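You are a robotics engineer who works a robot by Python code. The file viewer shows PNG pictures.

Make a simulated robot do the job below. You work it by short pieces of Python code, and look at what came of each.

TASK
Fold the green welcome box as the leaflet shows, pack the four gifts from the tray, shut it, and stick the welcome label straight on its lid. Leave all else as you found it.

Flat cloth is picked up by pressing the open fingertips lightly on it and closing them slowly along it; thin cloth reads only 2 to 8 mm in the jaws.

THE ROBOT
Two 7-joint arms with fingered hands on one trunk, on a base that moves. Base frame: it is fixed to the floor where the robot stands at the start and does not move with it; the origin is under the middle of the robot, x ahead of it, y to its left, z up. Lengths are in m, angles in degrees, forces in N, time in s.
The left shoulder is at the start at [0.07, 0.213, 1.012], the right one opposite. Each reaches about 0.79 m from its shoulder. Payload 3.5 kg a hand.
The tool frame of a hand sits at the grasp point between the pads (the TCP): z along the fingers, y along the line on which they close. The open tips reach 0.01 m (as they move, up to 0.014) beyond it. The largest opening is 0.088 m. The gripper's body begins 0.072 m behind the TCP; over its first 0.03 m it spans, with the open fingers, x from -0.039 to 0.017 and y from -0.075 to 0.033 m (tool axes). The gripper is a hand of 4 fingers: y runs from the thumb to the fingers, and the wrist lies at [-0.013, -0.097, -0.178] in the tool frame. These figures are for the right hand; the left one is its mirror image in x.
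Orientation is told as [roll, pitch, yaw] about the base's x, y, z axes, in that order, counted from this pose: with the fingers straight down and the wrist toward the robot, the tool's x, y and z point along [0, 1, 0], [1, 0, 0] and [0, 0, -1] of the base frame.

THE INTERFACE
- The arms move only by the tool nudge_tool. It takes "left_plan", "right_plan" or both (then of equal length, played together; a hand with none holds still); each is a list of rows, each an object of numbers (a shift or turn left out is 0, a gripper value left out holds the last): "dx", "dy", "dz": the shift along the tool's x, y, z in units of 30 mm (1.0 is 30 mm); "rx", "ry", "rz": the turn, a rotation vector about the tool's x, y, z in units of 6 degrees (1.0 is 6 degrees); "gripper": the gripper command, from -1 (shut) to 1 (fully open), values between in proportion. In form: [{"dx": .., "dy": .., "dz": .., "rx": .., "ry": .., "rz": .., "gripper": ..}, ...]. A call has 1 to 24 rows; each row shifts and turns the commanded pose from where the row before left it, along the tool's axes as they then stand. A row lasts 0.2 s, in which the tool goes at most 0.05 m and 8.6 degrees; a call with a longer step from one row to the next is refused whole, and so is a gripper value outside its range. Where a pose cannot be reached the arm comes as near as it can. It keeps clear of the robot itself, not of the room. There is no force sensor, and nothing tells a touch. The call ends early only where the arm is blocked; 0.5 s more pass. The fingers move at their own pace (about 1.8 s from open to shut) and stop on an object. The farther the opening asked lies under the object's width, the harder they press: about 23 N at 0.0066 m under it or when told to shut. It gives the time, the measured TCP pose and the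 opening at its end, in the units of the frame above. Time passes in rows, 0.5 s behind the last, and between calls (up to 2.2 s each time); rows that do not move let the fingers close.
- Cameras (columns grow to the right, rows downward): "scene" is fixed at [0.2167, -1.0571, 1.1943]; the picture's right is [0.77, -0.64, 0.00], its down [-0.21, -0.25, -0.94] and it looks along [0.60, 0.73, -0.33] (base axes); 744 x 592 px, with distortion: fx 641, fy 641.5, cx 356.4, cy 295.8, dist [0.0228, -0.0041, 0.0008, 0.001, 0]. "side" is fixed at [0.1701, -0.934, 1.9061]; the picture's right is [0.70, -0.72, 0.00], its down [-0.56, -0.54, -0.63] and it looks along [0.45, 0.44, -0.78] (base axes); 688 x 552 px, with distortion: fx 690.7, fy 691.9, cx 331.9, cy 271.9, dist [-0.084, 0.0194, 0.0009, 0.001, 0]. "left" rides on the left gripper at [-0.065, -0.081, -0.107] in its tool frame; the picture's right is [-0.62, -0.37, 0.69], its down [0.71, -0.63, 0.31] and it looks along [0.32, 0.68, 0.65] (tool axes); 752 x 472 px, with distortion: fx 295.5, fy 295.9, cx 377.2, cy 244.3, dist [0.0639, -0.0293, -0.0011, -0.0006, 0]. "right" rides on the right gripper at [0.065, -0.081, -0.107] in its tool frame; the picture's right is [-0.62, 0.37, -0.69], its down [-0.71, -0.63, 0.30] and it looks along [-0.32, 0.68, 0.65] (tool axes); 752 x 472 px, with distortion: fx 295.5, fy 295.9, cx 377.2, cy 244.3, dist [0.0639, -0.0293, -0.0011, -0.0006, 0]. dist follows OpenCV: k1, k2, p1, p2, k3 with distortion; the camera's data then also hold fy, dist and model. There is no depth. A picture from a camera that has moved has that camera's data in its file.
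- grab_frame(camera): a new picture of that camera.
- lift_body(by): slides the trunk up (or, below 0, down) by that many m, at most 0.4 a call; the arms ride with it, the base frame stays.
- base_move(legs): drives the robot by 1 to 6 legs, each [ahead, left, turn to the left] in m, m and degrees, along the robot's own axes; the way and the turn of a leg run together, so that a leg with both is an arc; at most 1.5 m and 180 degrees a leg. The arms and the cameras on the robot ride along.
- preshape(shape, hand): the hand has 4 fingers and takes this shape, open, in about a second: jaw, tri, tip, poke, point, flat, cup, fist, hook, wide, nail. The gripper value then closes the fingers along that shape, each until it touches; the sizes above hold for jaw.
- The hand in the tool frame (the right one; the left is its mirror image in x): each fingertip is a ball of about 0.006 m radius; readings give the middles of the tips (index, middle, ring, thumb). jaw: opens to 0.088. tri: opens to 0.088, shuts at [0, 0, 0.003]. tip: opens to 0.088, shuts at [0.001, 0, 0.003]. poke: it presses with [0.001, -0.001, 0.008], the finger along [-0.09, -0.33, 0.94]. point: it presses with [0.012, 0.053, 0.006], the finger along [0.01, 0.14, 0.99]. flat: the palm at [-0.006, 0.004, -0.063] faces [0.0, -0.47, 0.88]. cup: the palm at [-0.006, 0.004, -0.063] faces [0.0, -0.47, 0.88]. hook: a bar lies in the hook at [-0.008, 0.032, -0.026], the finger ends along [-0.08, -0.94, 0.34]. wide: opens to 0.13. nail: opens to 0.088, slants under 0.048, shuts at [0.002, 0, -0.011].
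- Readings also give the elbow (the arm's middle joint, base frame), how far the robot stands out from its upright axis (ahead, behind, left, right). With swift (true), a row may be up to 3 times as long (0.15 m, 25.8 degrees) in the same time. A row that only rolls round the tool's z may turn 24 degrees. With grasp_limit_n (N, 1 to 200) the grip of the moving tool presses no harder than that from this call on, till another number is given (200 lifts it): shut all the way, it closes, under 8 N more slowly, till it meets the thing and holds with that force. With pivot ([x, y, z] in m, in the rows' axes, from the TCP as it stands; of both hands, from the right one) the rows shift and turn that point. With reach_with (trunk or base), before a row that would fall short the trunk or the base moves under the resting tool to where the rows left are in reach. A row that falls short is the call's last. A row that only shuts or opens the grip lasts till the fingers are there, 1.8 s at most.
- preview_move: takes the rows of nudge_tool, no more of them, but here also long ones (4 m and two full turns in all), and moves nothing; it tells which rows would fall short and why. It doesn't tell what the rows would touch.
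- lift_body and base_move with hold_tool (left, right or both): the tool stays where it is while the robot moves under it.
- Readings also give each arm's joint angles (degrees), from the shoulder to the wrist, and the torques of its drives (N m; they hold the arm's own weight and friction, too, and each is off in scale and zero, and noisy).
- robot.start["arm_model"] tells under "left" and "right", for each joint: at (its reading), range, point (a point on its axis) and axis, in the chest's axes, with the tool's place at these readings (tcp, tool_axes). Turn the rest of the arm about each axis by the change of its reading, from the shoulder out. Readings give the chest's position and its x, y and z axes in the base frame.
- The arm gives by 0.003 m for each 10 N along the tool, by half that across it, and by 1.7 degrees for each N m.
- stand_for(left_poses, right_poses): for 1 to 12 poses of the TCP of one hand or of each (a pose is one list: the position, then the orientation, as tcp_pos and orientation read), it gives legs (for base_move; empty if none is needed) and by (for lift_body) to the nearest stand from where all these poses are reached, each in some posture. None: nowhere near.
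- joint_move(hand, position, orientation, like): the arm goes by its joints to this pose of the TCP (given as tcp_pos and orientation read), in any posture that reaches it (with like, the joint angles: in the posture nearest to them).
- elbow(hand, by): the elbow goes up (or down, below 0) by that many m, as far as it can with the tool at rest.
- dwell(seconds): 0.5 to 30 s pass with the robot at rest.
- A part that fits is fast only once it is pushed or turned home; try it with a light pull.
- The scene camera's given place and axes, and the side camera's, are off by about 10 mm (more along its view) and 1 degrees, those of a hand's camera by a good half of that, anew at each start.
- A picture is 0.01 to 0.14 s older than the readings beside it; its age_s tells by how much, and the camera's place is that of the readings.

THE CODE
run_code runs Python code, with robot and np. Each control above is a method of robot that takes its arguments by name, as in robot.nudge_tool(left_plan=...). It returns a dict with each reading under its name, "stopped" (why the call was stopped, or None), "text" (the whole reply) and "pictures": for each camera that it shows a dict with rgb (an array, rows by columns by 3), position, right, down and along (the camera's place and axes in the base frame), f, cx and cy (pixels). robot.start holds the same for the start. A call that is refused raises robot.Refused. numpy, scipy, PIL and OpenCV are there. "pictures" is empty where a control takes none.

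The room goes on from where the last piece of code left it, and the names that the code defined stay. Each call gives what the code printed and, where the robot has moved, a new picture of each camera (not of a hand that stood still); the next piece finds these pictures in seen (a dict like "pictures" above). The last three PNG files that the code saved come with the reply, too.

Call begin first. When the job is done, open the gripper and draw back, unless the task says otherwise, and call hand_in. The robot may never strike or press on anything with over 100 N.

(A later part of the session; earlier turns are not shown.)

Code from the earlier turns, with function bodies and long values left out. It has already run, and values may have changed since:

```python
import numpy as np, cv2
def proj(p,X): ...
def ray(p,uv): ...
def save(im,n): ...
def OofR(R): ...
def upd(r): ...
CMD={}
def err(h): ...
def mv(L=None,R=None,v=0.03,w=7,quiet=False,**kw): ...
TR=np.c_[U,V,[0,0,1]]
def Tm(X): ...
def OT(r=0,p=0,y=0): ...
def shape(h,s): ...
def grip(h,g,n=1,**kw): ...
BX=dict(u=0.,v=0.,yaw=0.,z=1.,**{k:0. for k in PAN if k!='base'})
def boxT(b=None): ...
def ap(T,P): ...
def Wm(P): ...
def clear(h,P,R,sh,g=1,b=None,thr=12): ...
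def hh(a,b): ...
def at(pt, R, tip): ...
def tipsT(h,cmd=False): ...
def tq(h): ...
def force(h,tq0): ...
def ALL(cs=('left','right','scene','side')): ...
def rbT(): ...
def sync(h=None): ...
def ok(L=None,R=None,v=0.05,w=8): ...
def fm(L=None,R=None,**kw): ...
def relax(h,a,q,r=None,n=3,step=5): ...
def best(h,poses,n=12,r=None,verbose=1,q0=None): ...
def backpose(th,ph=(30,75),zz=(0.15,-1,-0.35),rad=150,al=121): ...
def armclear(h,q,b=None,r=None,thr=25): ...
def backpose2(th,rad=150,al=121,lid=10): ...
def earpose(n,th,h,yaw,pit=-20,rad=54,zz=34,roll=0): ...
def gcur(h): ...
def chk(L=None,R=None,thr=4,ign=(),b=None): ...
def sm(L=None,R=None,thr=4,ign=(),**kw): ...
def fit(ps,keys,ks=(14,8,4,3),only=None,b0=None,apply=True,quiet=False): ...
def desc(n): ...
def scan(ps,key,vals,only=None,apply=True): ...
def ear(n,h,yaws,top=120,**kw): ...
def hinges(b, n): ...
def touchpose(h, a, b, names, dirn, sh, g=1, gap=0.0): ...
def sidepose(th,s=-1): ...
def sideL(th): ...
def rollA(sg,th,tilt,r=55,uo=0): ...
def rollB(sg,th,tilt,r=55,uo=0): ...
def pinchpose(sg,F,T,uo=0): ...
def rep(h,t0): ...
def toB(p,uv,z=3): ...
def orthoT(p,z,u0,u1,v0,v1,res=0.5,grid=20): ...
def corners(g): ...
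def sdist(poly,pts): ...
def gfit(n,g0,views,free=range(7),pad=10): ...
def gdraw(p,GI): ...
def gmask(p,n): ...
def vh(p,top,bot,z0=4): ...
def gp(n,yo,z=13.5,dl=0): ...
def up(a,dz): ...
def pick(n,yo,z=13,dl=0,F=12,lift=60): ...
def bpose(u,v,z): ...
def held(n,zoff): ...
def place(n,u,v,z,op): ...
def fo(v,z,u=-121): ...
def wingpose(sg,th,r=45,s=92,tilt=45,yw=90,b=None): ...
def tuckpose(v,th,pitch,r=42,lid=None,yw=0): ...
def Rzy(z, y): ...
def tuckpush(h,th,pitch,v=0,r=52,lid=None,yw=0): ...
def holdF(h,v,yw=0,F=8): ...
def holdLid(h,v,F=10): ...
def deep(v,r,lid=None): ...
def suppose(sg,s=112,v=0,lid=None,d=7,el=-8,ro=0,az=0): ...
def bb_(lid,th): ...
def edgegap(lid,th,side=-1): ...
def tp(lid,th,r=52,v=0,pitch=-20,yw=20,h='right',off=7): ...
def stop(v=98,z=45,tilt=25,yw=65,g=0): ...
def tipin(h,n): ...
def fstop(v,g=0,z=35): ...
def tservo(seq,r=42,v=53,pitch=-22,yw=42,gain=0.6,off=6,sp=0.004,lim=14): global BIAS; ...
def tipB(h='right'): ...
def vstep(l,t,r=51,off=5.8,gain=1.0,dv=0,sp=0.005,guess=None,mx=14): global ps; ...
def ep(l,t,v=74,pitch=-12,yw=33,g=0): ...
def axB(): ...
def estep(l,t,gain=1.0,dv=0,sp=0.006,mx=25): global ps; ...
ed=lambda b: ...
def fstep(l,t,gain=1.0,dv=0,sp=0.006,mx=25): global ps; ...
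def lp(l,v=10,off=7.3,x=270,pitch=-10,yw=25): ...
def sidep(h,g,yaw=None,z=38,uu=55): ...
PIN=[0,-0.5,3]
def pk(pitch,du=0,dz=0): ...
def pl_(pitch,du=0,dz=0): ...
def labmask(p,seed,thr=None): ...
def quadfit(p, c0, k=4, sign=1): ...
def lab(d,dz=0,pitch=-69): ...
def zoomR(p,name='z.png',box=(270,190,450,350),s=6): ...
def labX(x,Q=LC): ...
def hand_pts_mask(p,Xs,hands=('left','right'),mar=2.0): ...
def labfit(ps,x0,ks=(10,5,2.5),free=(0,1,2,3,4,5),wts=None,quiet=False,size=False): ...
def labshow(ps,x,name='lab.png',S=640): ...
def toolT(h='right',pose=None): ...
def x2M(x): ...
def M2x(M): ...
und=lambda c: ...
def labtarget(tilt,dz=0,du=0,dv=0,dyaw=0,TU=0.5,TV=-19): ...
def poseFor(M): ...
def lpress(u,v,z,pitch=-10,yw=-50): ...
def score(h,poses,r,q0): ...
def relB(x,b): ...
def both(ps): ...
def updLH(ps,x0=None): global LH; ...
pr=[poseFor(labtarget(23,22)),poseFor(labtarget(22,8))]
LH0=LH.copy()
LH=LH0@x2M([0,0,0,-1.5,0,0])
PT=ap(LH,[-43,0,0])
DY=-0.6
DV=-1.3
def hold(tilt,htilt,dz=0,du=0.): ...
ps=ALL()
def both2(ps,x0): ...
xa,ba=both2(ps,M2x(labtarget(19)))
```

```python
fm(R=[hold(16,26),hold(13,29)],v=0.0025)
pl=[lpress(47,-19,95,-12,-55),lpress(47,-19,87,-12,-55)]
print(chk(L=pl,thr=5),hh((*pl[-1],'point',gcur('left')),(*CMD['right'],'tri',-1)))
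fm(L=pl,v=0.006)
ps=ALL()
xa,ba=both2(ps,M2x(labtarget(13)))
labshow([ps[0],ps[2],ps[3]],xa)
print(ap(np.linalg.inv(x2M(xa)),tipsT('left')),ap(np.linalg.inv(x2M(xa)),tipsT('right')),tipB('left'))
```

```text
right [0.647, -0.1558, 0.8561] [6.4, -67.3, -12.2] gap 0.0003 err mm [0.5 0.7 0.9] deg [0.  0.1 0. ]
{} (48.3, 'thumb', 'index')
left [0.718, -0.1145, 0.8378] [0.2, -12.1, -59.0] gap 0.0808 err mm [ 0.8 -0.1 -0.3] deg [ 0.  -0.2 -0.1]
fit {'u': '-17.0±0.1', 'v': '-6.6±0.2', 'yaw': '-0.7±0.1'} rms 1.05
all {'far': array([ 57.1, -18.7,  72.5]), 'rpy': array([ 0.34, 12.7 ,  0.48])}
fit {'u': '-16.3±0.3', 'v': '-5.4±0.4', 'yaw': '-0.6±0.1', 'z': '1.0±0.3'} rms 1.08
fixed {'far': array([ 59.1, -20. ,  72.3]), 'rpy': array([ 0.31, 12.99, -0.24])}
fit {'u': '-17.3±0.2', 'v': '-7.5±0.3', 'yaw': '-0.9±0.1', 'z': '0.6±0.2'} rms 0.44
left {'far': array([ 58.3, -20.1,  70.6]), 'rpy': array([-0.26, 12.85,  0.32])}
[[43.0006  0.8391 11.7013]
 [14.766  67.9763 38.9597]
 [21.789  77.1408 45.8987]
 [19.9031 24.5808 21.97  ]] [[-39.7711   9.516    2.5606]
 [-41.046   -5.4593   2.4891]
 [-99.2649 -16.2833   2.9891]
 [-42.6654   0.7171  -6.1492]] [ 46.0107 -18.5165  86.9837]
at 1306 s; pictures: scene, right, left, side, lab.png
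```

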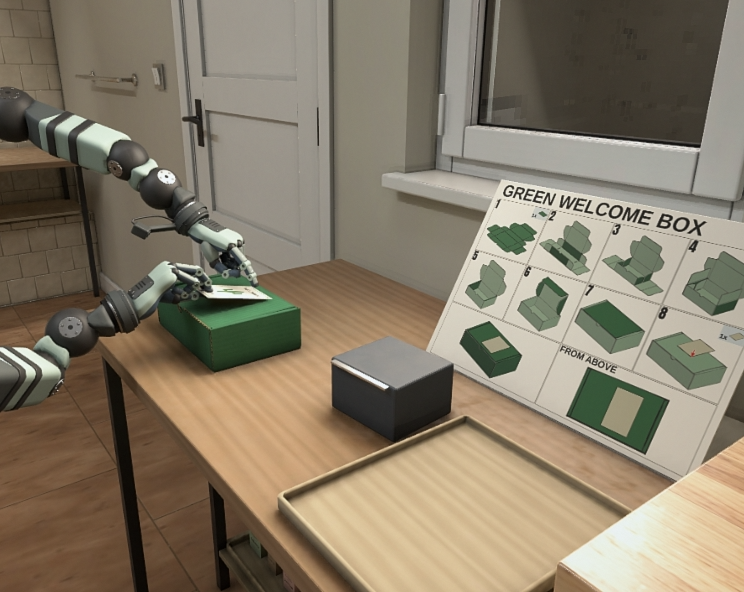

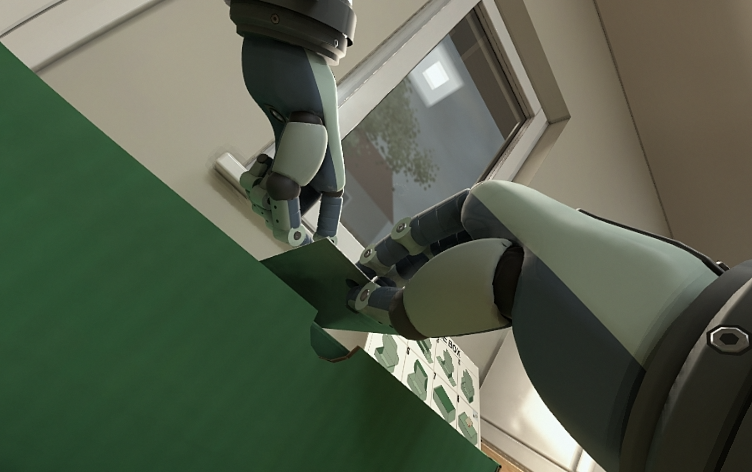

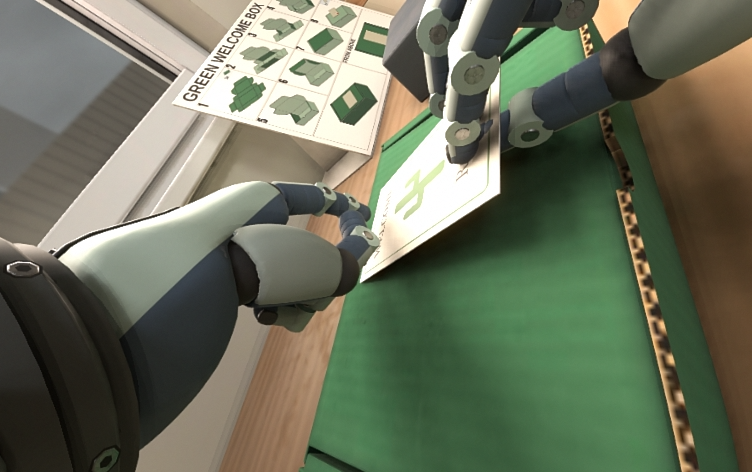

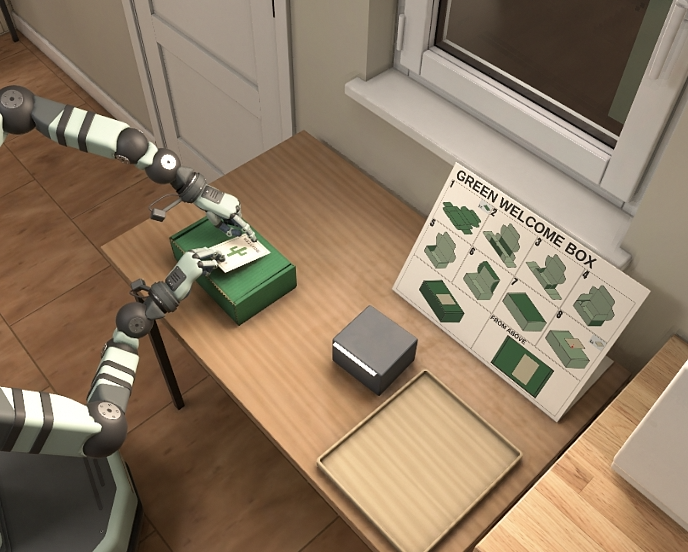

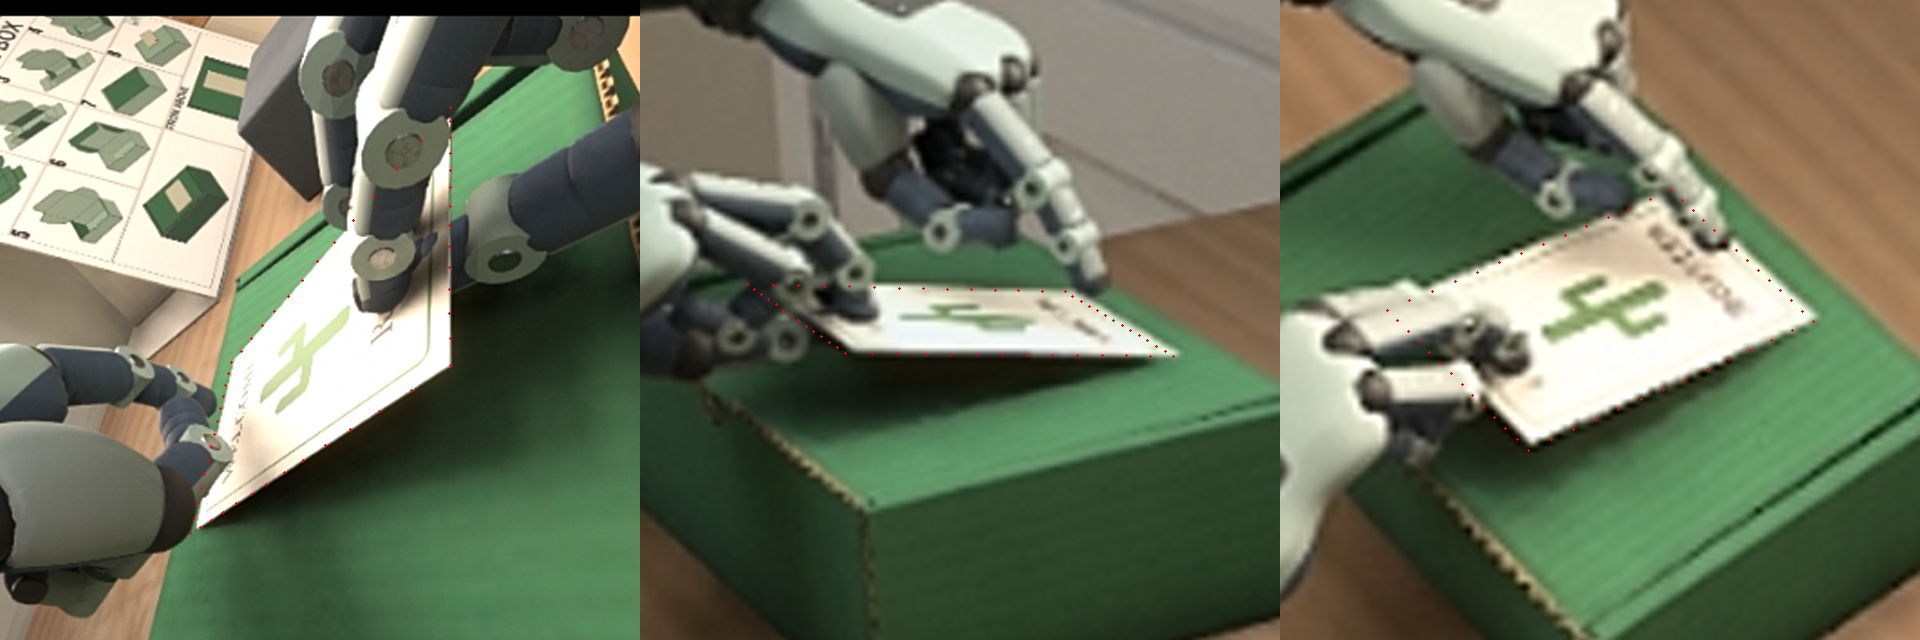

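```python
mv(L=lpress(48,-19,84,-12,-55),v=0.002,quiet=True);t0L=tq('left')
for z in (81.5,79.5,78,76.5,75,73.5):
    mv(L=lpress(48,-19,z,-12,-55),v=0.002,quiet=True);f=force('left',t0L)
    print(z,np.round(f,1),np.round(tipB('left'),1),np.round(err('left')[1],1))
    if f[2]>3: break
ZL=z
ps=ALL()
xa,ba=both2(ps,xa)
labshow([ps[0],ps[2],ps[3]],xa)
```

```text
81.5 [ 0.5 -1.  -0.8] [ 46.5 -19.2  82.4] [ 0.1 -0.2 -0.2]
79.5 [-0.4 -0.2  0.6] [ 46.6 -19.6  79.9] [ 0.  -0.2 -0.2]
78 [-0.6  0.   0.5] [ 46.6 -18.3  78.8] [-0.1 -0.3 -0.1]
76.5 [ 0.6 -0.7  1.8] [ 47.2 -17.6  74.5] [-0.1 -0.3 -0.1]
75 [ 0.6 -0.5  2.8] [ 49.  -19.9  75.8] [-0.2 -0.3 -0.1]
73.5 [1.1 0.1 5.2] [ 46.5 -18.6  76. ] [-0.5 -0.4 -0.1]
fit {'u': '-17.3±0.1', 'v': '-6.5±0.2', 'yaw': '-0.5±0.1'} rms 1.04
all {'far': array([ 56.5, -18.7,  72.3]), 'rpy': array([ 0.24, 12.81,  0.38])}
fit {'u': '-16.3±0.3', 'v': '-5.3±0.4', 'yaw': '-0.6±0.1', 'z': '0.7±0.3'} rms 1.04
fixed {'far': array([ 59. , -20.1,  72. ]), 'rpy': array([ 0.31, 13.09, -0.22])}
fit {'u': '-17.9±0.2', 'v': '-7.9±0.2', 'yaw': '-0.7±0.1', 'z': '0.6±0.2'} rms 0.4
left {'far': array([ 57.8, -20.1,  70.6]), 'rpy': array([-0.41, 13.04,  0.05])}
at 1311 s; pictures: scene, left, side, lab.png
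```

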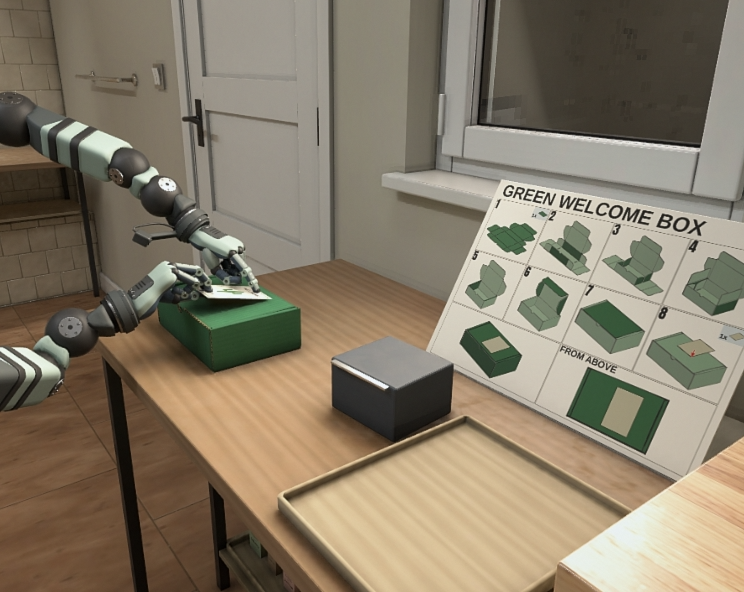

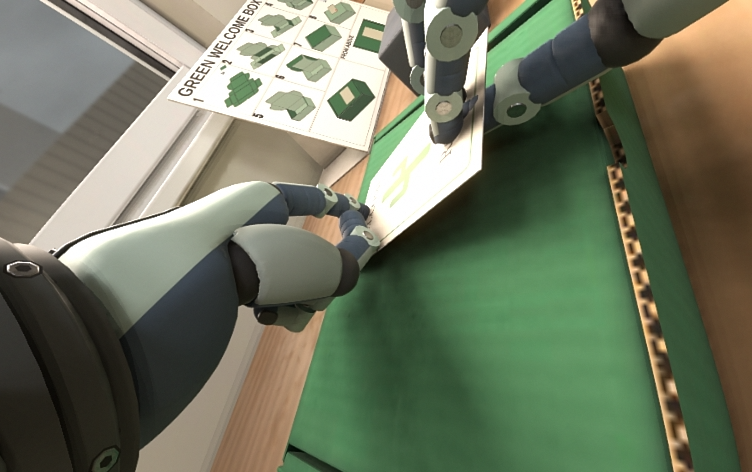

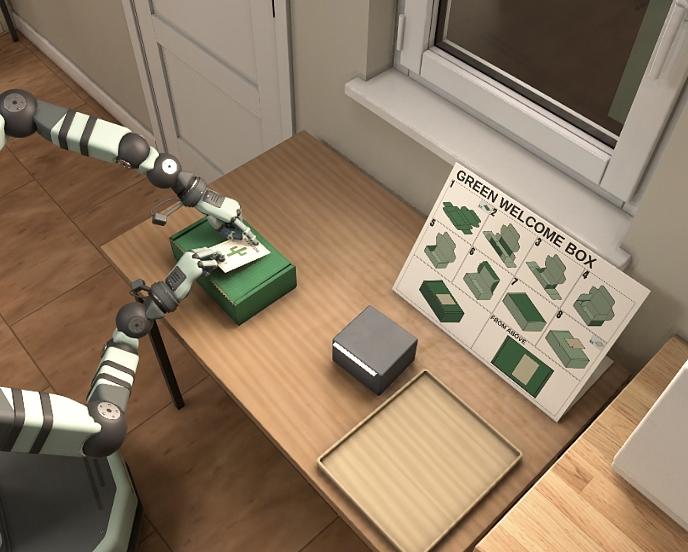

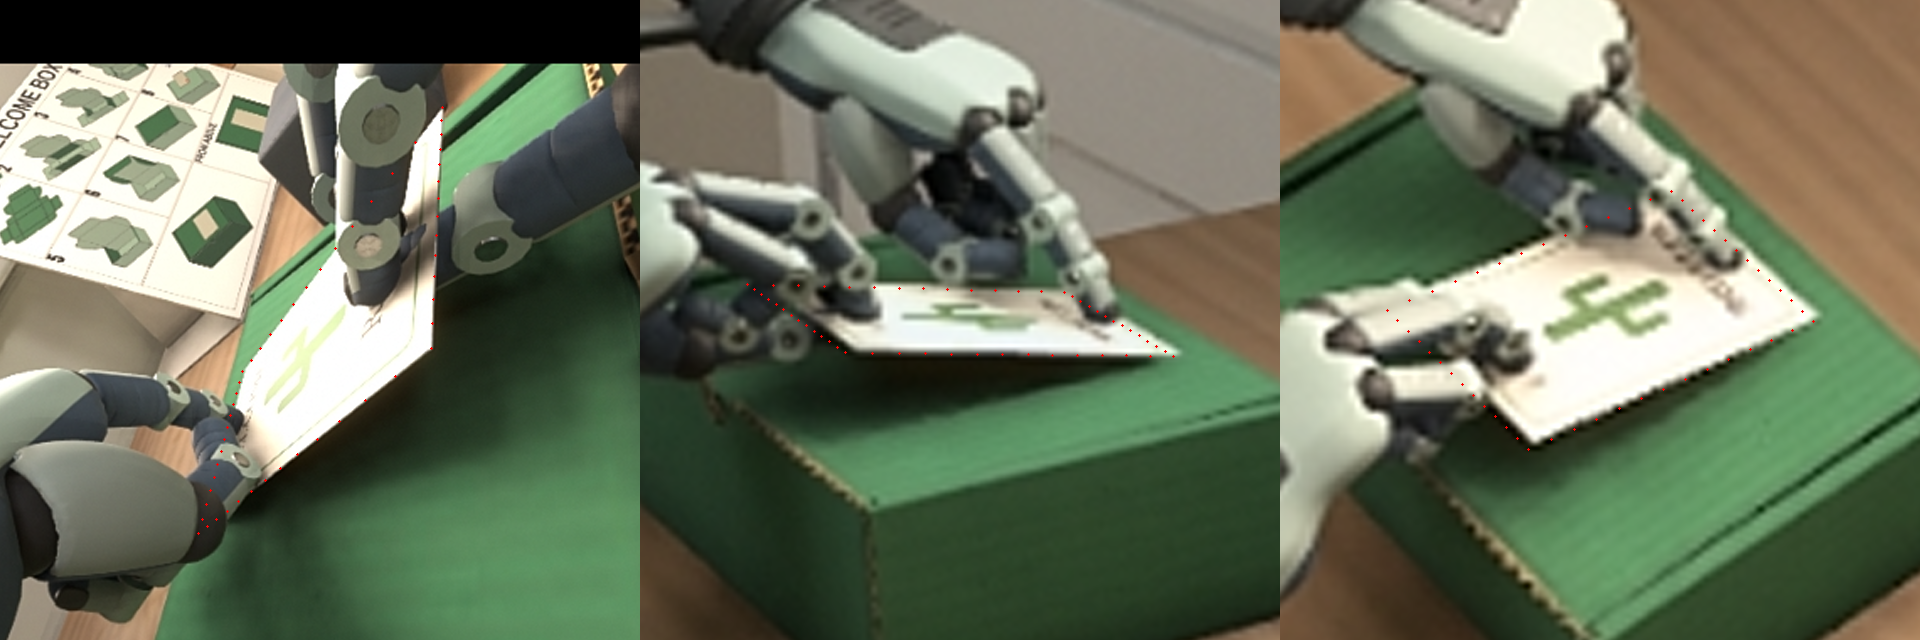

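```python
grip('right',-0.78)
mv(R=[hold(13,29,du=-5),hold(13,29,du=-11),hold(13,29,du=-17),hold(13,29,du=-24),hold(13,29,du=-34,dz=2)],
   L=[lpress(48,-19,z,-12,-55) for z in(73,72.6,72.1,71.7,71.5)],v=0.003)
print(np.round(force('left',t0L),1))
ps=ALL()
xa,ba=both2(ps,M2x(labtarget(-0.8)))
labshow([ps[0],ps[2],ps[3]],xa)
```

```text
left [0.7168, -0.1143, 0.8241] [-0.1, -12.5, -58.9] gap 0.0808 err mm [-1.4  0.2  1.5] deg [-0.5 -0.2 -0.1]
right [0.6113, -0.1549, 0.8587] [6.3, -67.3, -12.1] gap 0.01 err mm [-1.2 -0.7  1.5] deg [-0.   0.1  0. ]
[ 0.7 -1.3  3.6]
fit {'u': '-17.3±0.1', 'v': '-7.0±0.2', 'yaw': '-0.5±0.1'} rms 1.07
all {'far': array([ 59.2, -19.1,  73.7]), 'rpy': array([ 1.16, -2.18, -0.68])}
fit {'u': '-16.5±0.2', 'v': '-5.5±0.4', 'yaw': '-0.6±0.1', 'z': '0.9±0.3'} rms 1.11
fixed {'far': array([ 58.3, -19.6,  72.9]), 'rpy': array([ 0.31, -2.31, -0.29])}
fit {'u': '-17.8±0.2', 'v': '-7.8±0.2', 'yaw': '-0.6±0.1', 'z': '0.9±0.1'} rms 0.45
left {'far': array([ 62.6, -24.4,  68.2]), 'rpy': array([-1.74, -1.95, -1.07])}
at 1316 s; pictures: scene, right, left, side, lab.png
```

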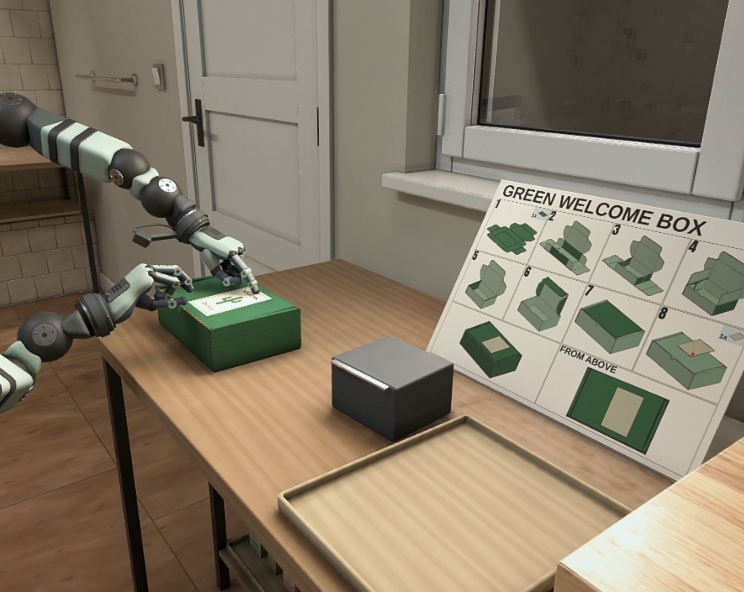

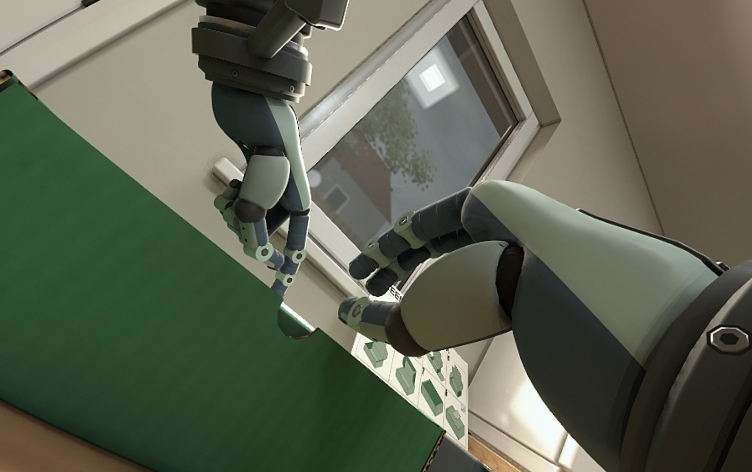

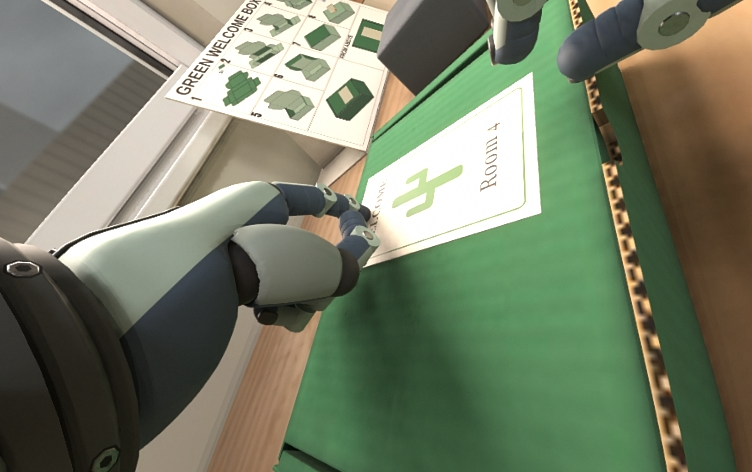

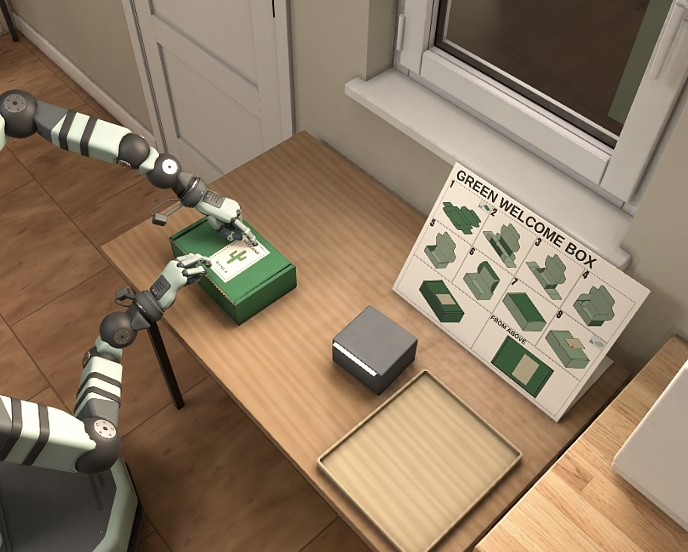

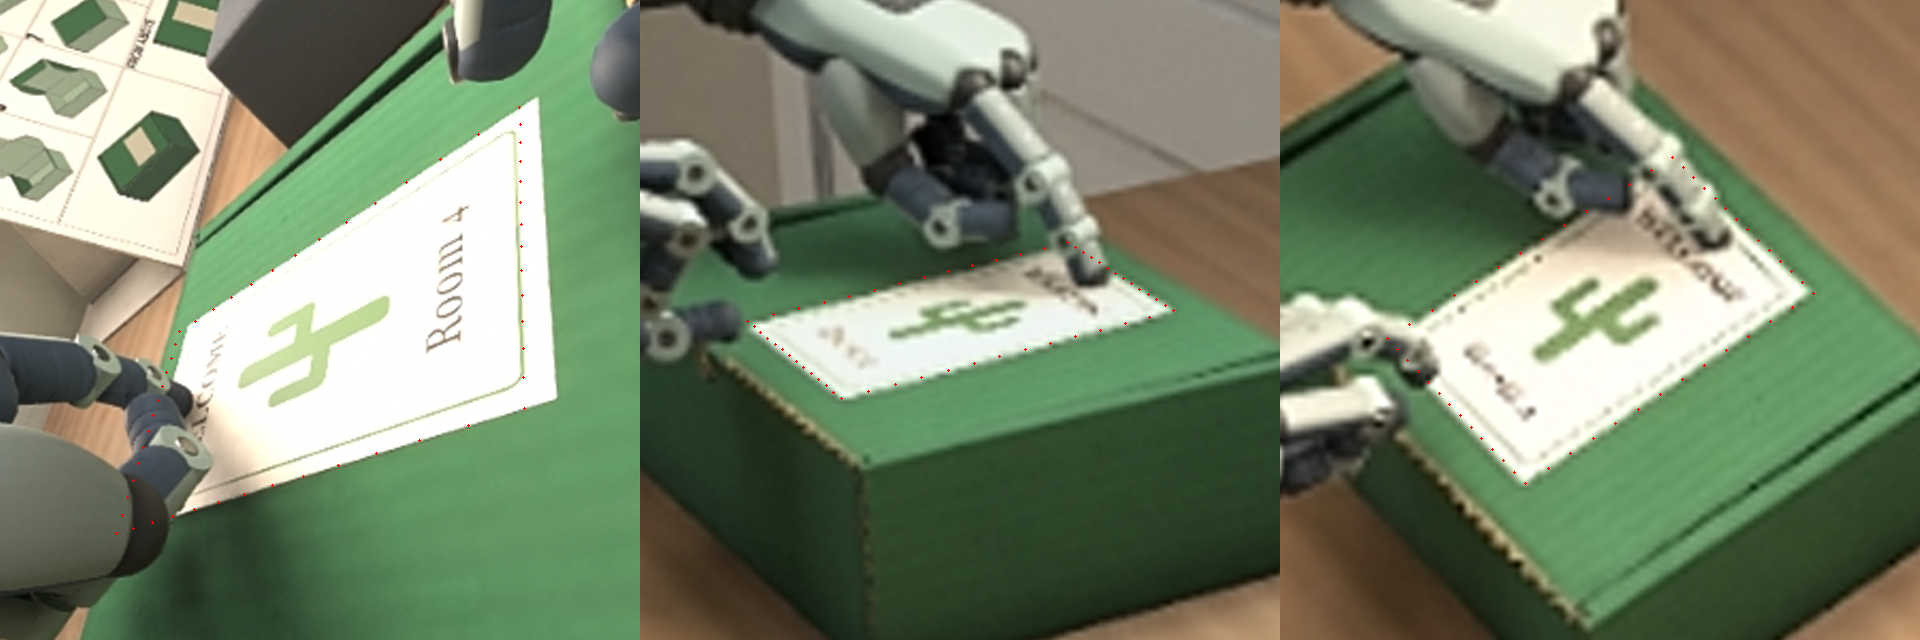

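```python
BX['lid']=92.2
sm(R=[hold(13,29,du=-60,dz=25),at([-170,-120,150],OT(0,-60,0),PIN)],thr=3,v=0.015,quiet=True)
def pressAt(u,v,F=7,first=False):
    zs=72.3-(57-u)*0.040+3
    if not first:
        mv(L=lpress(u,v,zs+10,-12,-55),v=0.012,quiet=True);mv(L=lpress(u,v,zs+4,-12,-55),v=0.003,quiet=True);t0=tq('left');z=zs+1
    else: t0=t0L;z=70.5
    while True:
        mv(L=lpress(u,v,z,-12,-55),v=0.002,quiet=True);f=force('left',t0)
        if f[2]>F or z<zs-8: break
        z-=1.5
    upd(robot.dwell(seconds=1.5))
    print((u,v),'z',round(z-zs,1),'F',np.round(f,1),np.round(force('left',t0),1),np.round(tipB('left'),1))
    mv(L=lpress(u,v,zs+10,-12,-55),v=0.004,quiet=True)
pressAt(48,-19,first=True)
pressAt(0,-19)
ps=ALL();xa,ba=both2(ps,M2x(labtarget(-2.2,dz=2,du=0.5)))
labshow([ps[0],ps[2],ps[3]],xa)
```

```text
(48, -19) z -5.9 F [-0.5  0.6  7.9] [-0.4  1.7  8.2] [ 46.9 -19.7  73.1]
(0, -19) z -8.0 F [ 0.7 -1.9  7.3] [ 1.5 -3.1  6.2] [ -2.6 -19.9  70.3]
fit {'u': '-17.3±0.1', 'v': '-6.8±0.1', 'yaw': '-0.7±0.1'} rms 0.98
all {'far': array([ 59.3, -14.9,  71.4]), 'rpy': array([ 0.16, -2.19,  0.03])}
fit {'u': '-17.0±0.2', 'v': '-6.1±0.3', 'yaw': '-0.6±0.1', 'z': '1.7±0.3'} rms 1.01
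fixed {'far': array([ 58.2, -17.3,  72.3]), 'rpy': array([ 0.29, -1.78,  0.08])}
fit {'u': '-20.4±0.1', 'v': '-7.0±0.1', 'yaw': '-0.6±0.1', 'z': '2.1±0.1'} rms 0.66
left {'far': array([ 54.7, -17.4,  73.7]), 'rpy': array([ 2.3 ,  0.08, -3.01])}
at 1332 s; pictures: scene, right, left, side, lab.png
```

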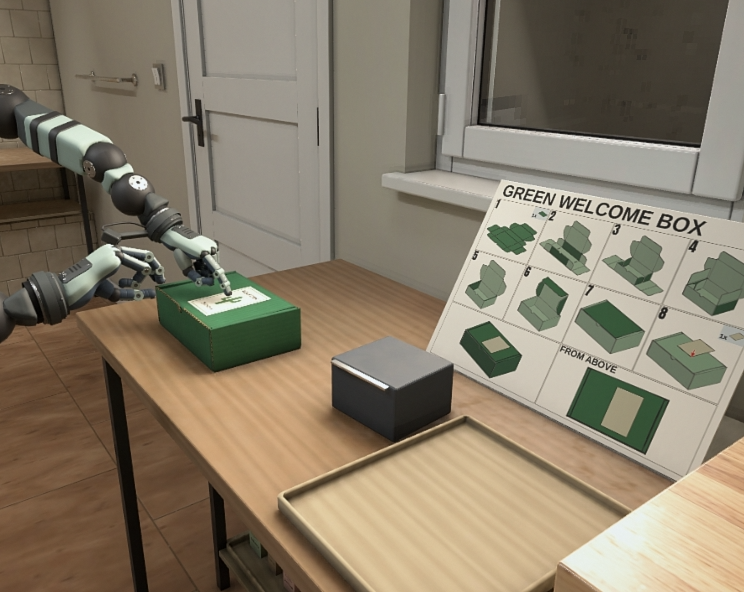

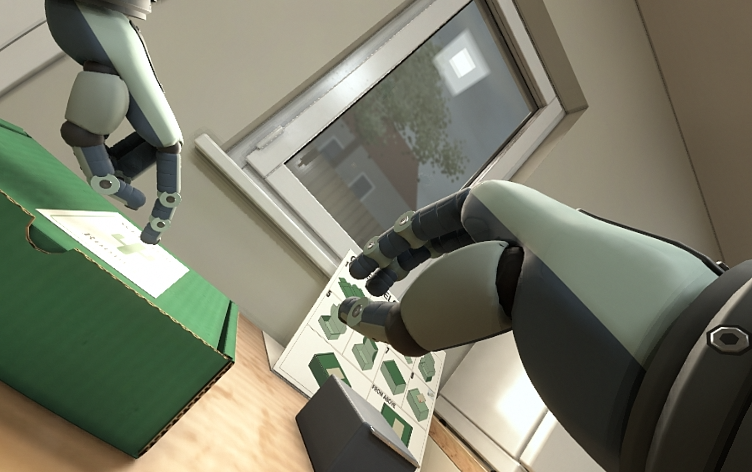

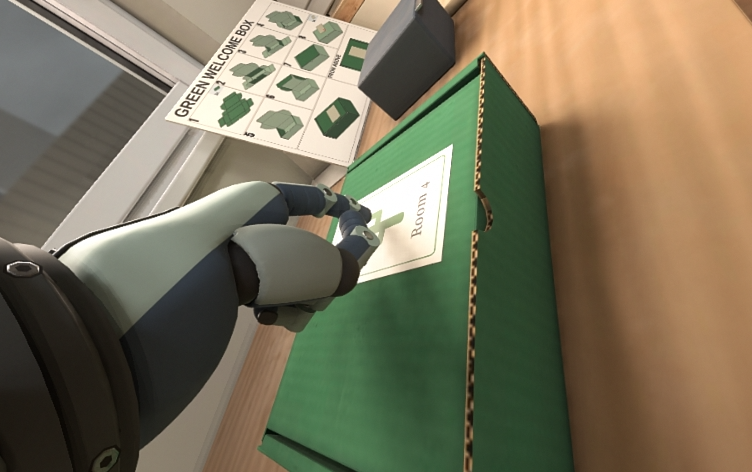

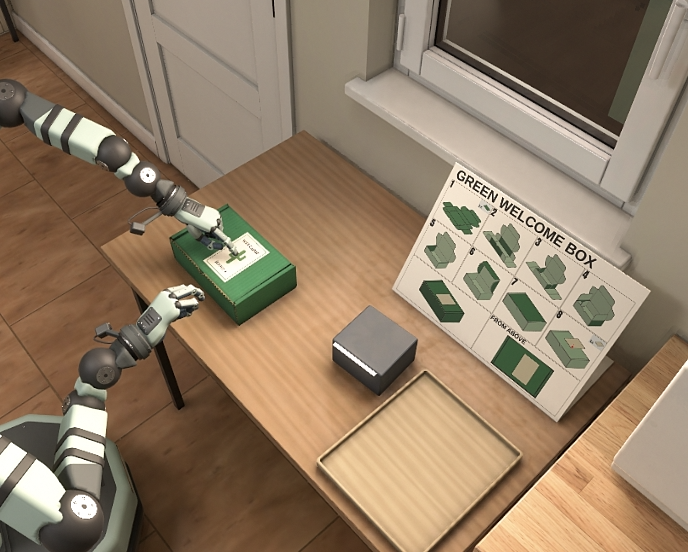

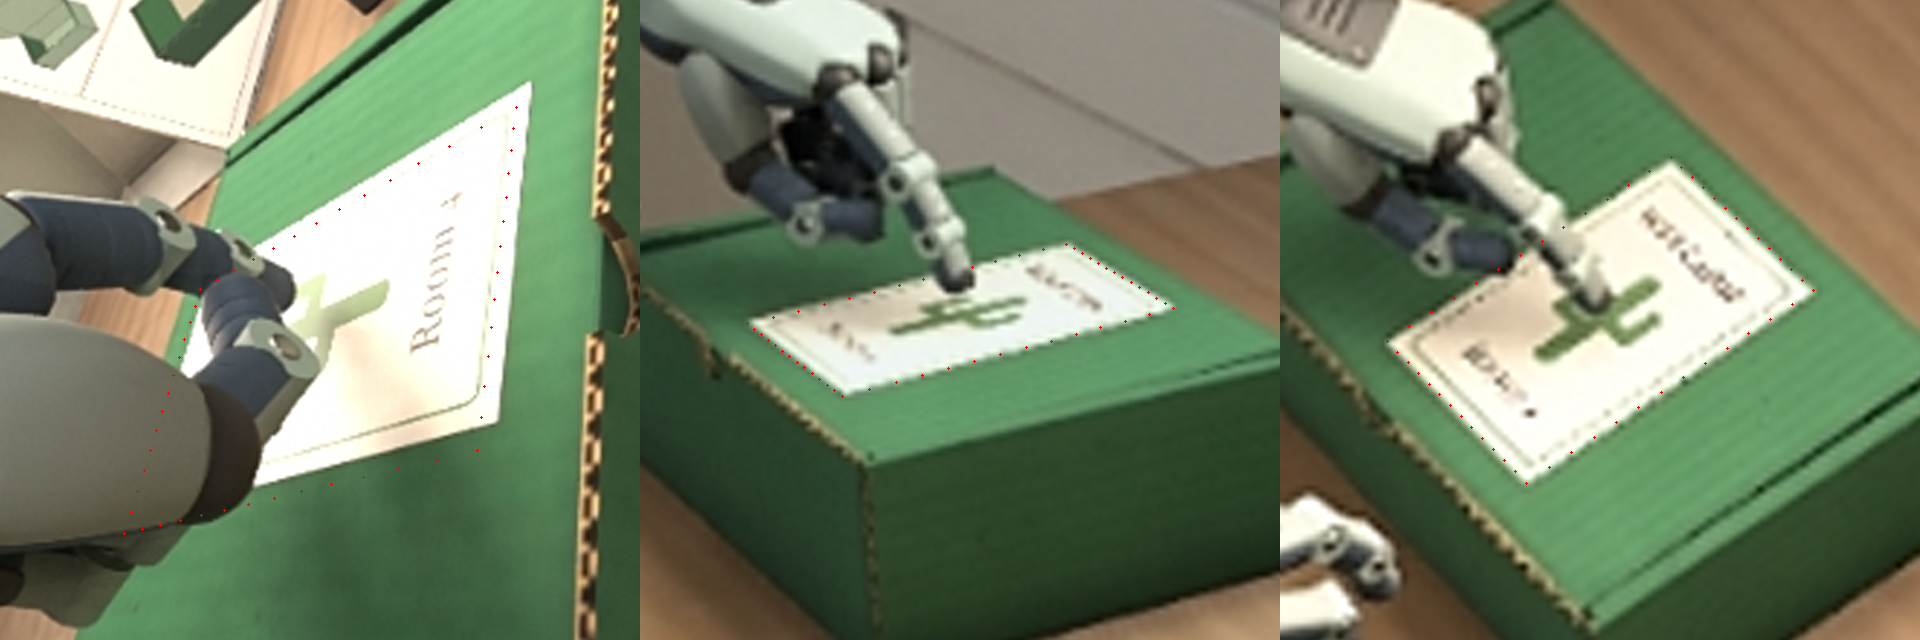

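```python
for u,v in [(45,7),(45,-45),(0,-45),(-44,-45),(-44,-19),(-44,7),(0,7)]:
    pressAt(u,v,F=6)
sm(L=[lpress(0,20,110,-12,-55),lpress(10,90,170,-10,-55)],thr=2,v=0.015)
ps=ALL()
```

```text
(45, 7) z -8.0 F [ 0.9 -1.5  6.2] [ 2.3 -3.   5.8] [44.5  8.  71. ]
(45, -45) z -6.5 F [-0.5  1.   8.2] [ 0.7 -0.7  6.8] [ 44.1 -44.8  72.8]
(0, -45) z -6.5 F [-0.3 -0.7  6.1] [ 1.3 -2.9  6.3] [ -0.1 -45.4  70.7]
(-44, -45) z -6.5 F [ 1.2 -2.2  6.5] [ 1.4 -3.5  6.8] [-44.9 -45.8  69.3]
(-44, -19) z -5.0 F [-1.   2.3  8.1] [-0.3  0.3  6.7] [-44.8 -19.6  68.5]
(-44, 7) z -5.0 F [ 0.1 -0.1  7.6] [ 1.4 -1.8  6.2] [-45.7   6.9  67.9]
(0, 7) z -6.5 F [ 0.1 -0.2  7. ] [ 1.3 -1.1  6.8] [-1.5  6.1 70.3]
left [0.6876, -0.0036, 0.9217] [0.3, -9.9, -59.0] gap 0.0804 err mm [ 0.2 -0.7 -1.2] deg [ 0.2 -0.2 -0.1]
at 1393 s; pictures: scene, left, side
```

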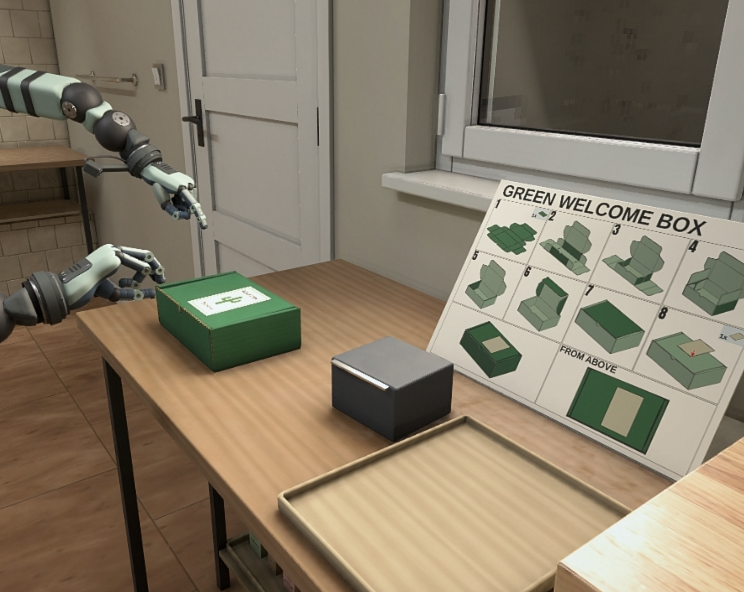

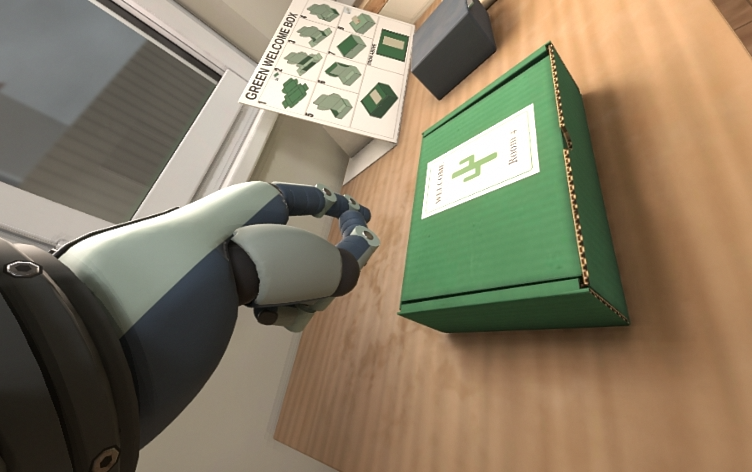

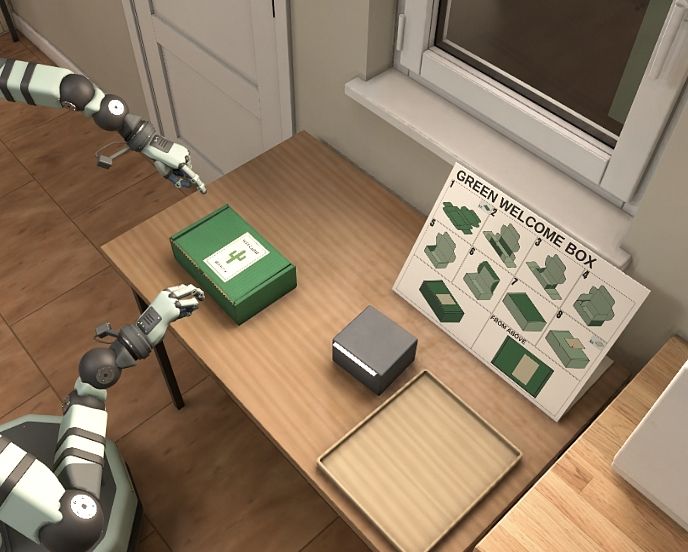

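```python
b=fit([ps[0]]+ps[2:],['u','v','yaw','lid'],ks=(4,3))
ims=[]
for p in (ps[0],ps[3]):
    bb=fit([p],['u','v','yaw'],ks=(4,3),apply=False,quiet=True)
    Mb=boxT(bb)['base']
    Tl=boxT(bb)['lid'];n_=Tl[:3,2]*np.sign(Tl[2,2]);o_=ap(Tl,[200,0,0])+n_*1.8
    c0=proj(p,Wm(labX(M2x(labtarget(-2,dz=1.5)))));c,_=quadfit(p,c0,k=2.5)
    Q=[]
    for q in c:
        d=TR.T@ray(p,q)[0];o=Tm(p['position']);Q.append(o+d*((o_-o)@n_)/(d@n_))
    Q=ap(np.linalg.inv(Mb),np.array(Q));ax=(Q[3]-Q[0]+Q[2]-Q[1])/2
    print(p['name'],np.round(Q[:,:2],1).tolist(),'centre',np.round(Q.mean(0)[:2],1),'yaw',round(np.degrees(np.arctan2(ax[1],ax[0])),2))
    ims.append(orthoT(p,70,-115,80,-140,130,res=0.35,grid=0))
save(np.hstack(ims),'top.png')
```

```text
fit {'u': '-17.9±0.1', 'v': '-6.2±0.1', 'yaw': '-0.9±0.1', 'lid': '91.6±0.1'} rms 1.04
left [[-55.9, 20.7], [-55.7, -54.9], [59.1, -56.8], [58.8, 19.7]] centre [  1.6 -17.8] yaw -0.73
side [[-56.2, 19.6], [-56.1, -56.8], [58.8, -55.3], [58.7, 21.1]] centre [  1.3 -17.9] yaw 0.75
at 1393 s; pictures: top.png
```

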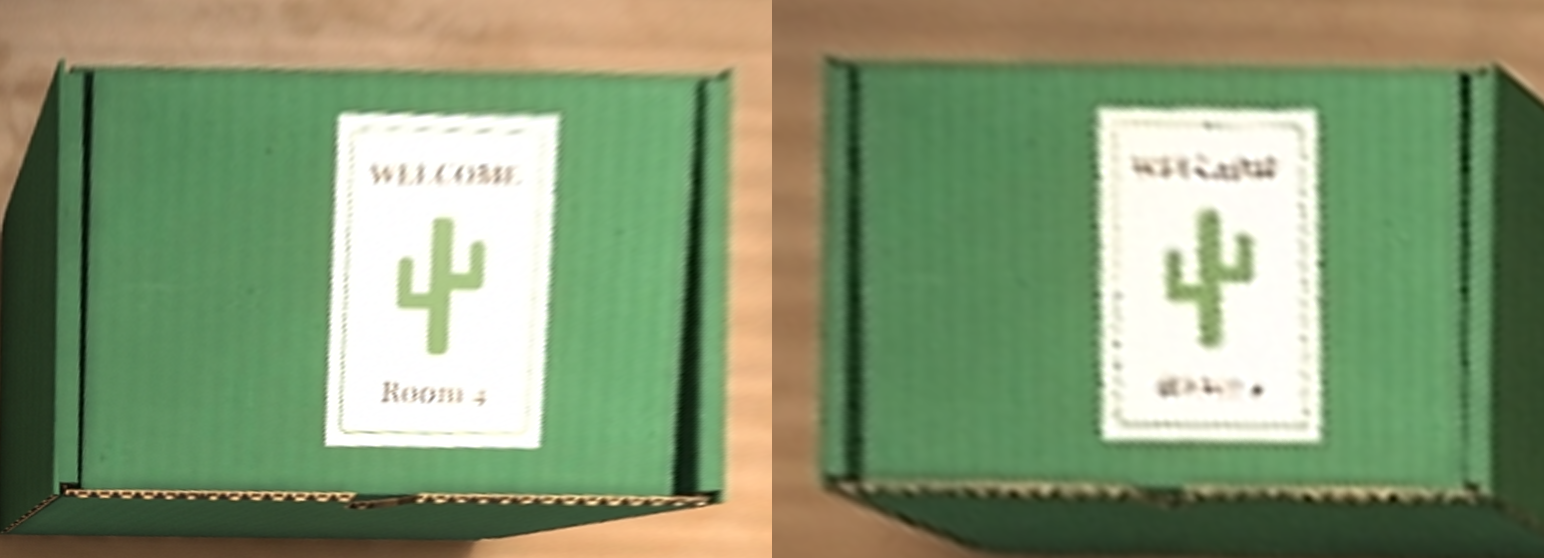

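```python
ps0=ps
BX.update(u=-17.6,v=-6.3,yaw=-0.7)
sm(L=[lpress(0,10,115,-12,-55),lpress(0,-19,90,-12,-55)],thr=2,v=0.015,quiet=True)
zs=73
mv(L=lpress(0,-19,zs+4,-12,-55),v=0.003,quiet=True);t0=tq('left')
for dz in(0,-3,-6,-8,-10,-12,-13.5):
    mv(L=lpress(0,-19,zs+dz,-12,-55),v=0.002,quiet=True);f=force('left',t0);print(dz,np.round(f,1))
    if f[2]>11:break
upd(robot.dwell(seconds=2))
mv(L=lpress(0,-19,zs+6,-12,-55),v=0.003,quiet=True)
mv(L=lpress(0,-19,zs-4,-12,-55),v=0.002,quiet=True);print('rub from',np.round(tipB('left'),1),np.round(force('left',t0),1))
mv(L=lpress(0,-29,zs-4,-12,-55),v=0.002,quiet=True);print('rub to',np.round(tipB('left'),1),np.round(force('left',t0),1))
mv(L=lpress(0,-28,zs+10,-12,-55),v=0.004,quiet=True)
sm(L=[lpress(0,20,110,-12,-55),lpress(10,90,170,-10,-55)],thr=2,v=0.015)
ps=ALL()
def labmeas(ps):
    b=fit([ps[0]]+ps[2:],['u','v','yaw','lid'],ks=(5,3))
    for p in (ps[0],ps[3]):
        bb=fit([p],['u','v','yaw'],ks=(4,3),apply=False,quiet=True);Mb=boxT(bb)['base']
        Tl=boxT(bb)['lid'];n_=Tl[:3,2]*np.sign(Tl[2,2]);o_=ap(Tl,[200,0,0])+n_*1.8
        c0=proj(p,Wm(labX(M2x(labtarget(-2,dz=1.5)))));c,_=quadfit(p,c0,k=4);Q=[]
        for q in c:
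            d=TR.T@ray(p,q)[0];o=Tm(p['position']);Q.append(o+d*((o_-o)@n_)/(d@n_))
        Q=ap(np.linalg.inv(Mb),np.array(Q));ax=(Q[3]-Q[0]+Q[2]-Q[1])/2
        print(p['name'],'centre',np.round(Q.mean(0)[:2],1),'yaw',round(np.degrees(np.arctan2(ax[1],ax[0])),2))
labmeas(ps)
```

```text
0 [ 0.6 -1.  -0.2]
-3 [ 0.6 -0.5  3.3]
-6 [ 1.6 -2.   3.8]
-8 [ 0.8 -0.3  7.6]
-10 [ 1.2 -0.6  8.7]
-12 [ 1.  -1.2 10.1]
-13.5 [ 1.3 -1.2 11.5]
rub from [ -0.1 -19.7  70.5] [ 0.5 -1.2  3.2]
rub to [  0.4 -27.8  71.4] [2.7 0.  4.4]
left [0.6876, -0.0029, 0.922] [-0.1, -10.1, -58.7] gap 0.0806 err mm [ 0.2  0.  -0.9] deg [-0.1  0.   0.3]
fit {'u': '-17.9±0.1', 'v': '-6.1±0.1', 'yaw': '-0.9±0.1', 'lid': '91.6±0.1'} rms 1.06
left centre [  1.9 -18.1] yaw -0.61
side centre [  1.3 -17.8] yaw 0.7
at 1412 s; pictures: scene, side
```

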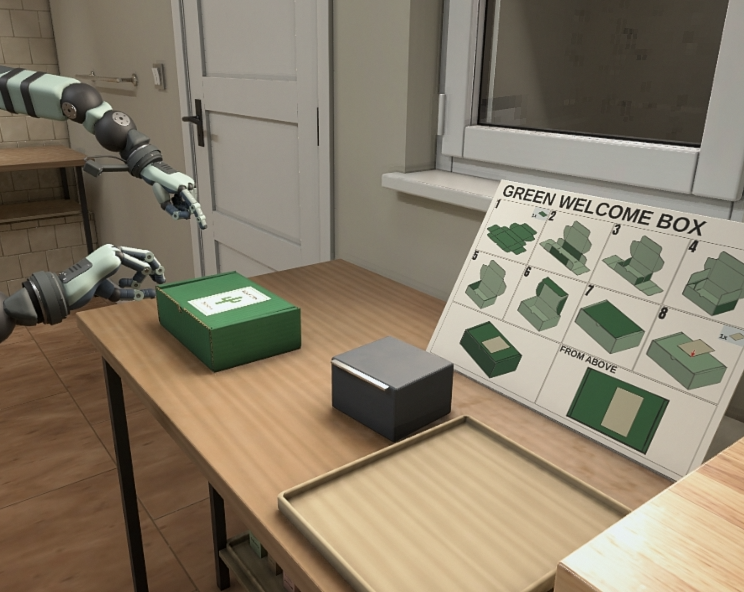

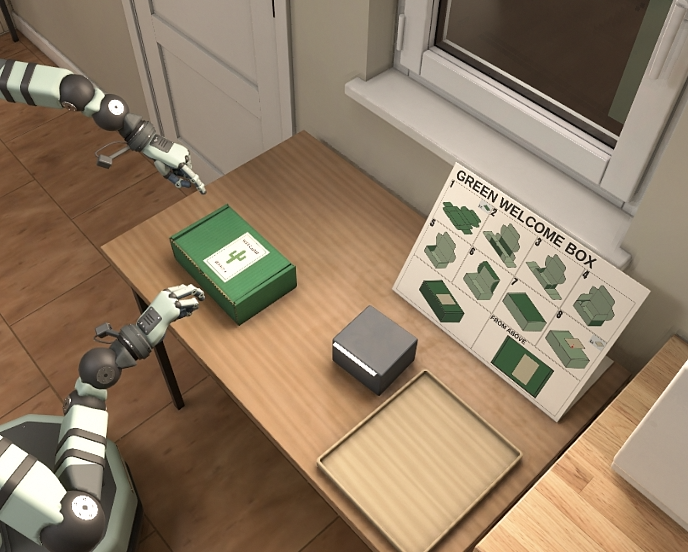

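```python
sm(L=[lpress(-40,170,230,-15,-45)],R=[at([-190,-170,200],OT(0,-45,-5),PIN)],thr=8,v=0.025,quiet=True)
shape('left','jaw');shape('right','jaw')
upd(robot.nudge_tool(left_plan=[{'gripper':1.0}],right_plan=[{'gripper':1.0}]))
r=upd(robot.base_move(legs=[[-0.12,0,0]]));sync();print(r['stopped'],rbT(),np.round(Tm(CMD['left'][0])),np.round(Tm(CMD['right'][0])),r['left_finger_gap'],r['right_finger_gap'])
upd(robot.dwell(seconds=20))
ps=ALL()
fit(ps[2:],['u','v','yaw','lid','F'],ks=(4,3),apply=False)
s0=robot.start['pictures']
save(np.vstack([np.hstack([s0['side']['rgb'],ps[3]['rgb']]),cv2.resize(np.hstack([s0['scene']['rgb'],ps[2]['rgb']]),(1376,547))]),'cmp.png')
```

```text
None [-770.3422  160.165   -14.6166] [-201.  239.  216.] [-309. -138.  204.] 0.0799 0.0857
fit {'u': '-16.3±0.1', 'v': '-5.1±0.2', 'yaw': '-0.6±0.1', 'lid': '92.3±0.1', 'F': '88.9±0.3'} rms 0.97
at 1442 s; pictures: scene, right, left, side, cmp.png
```

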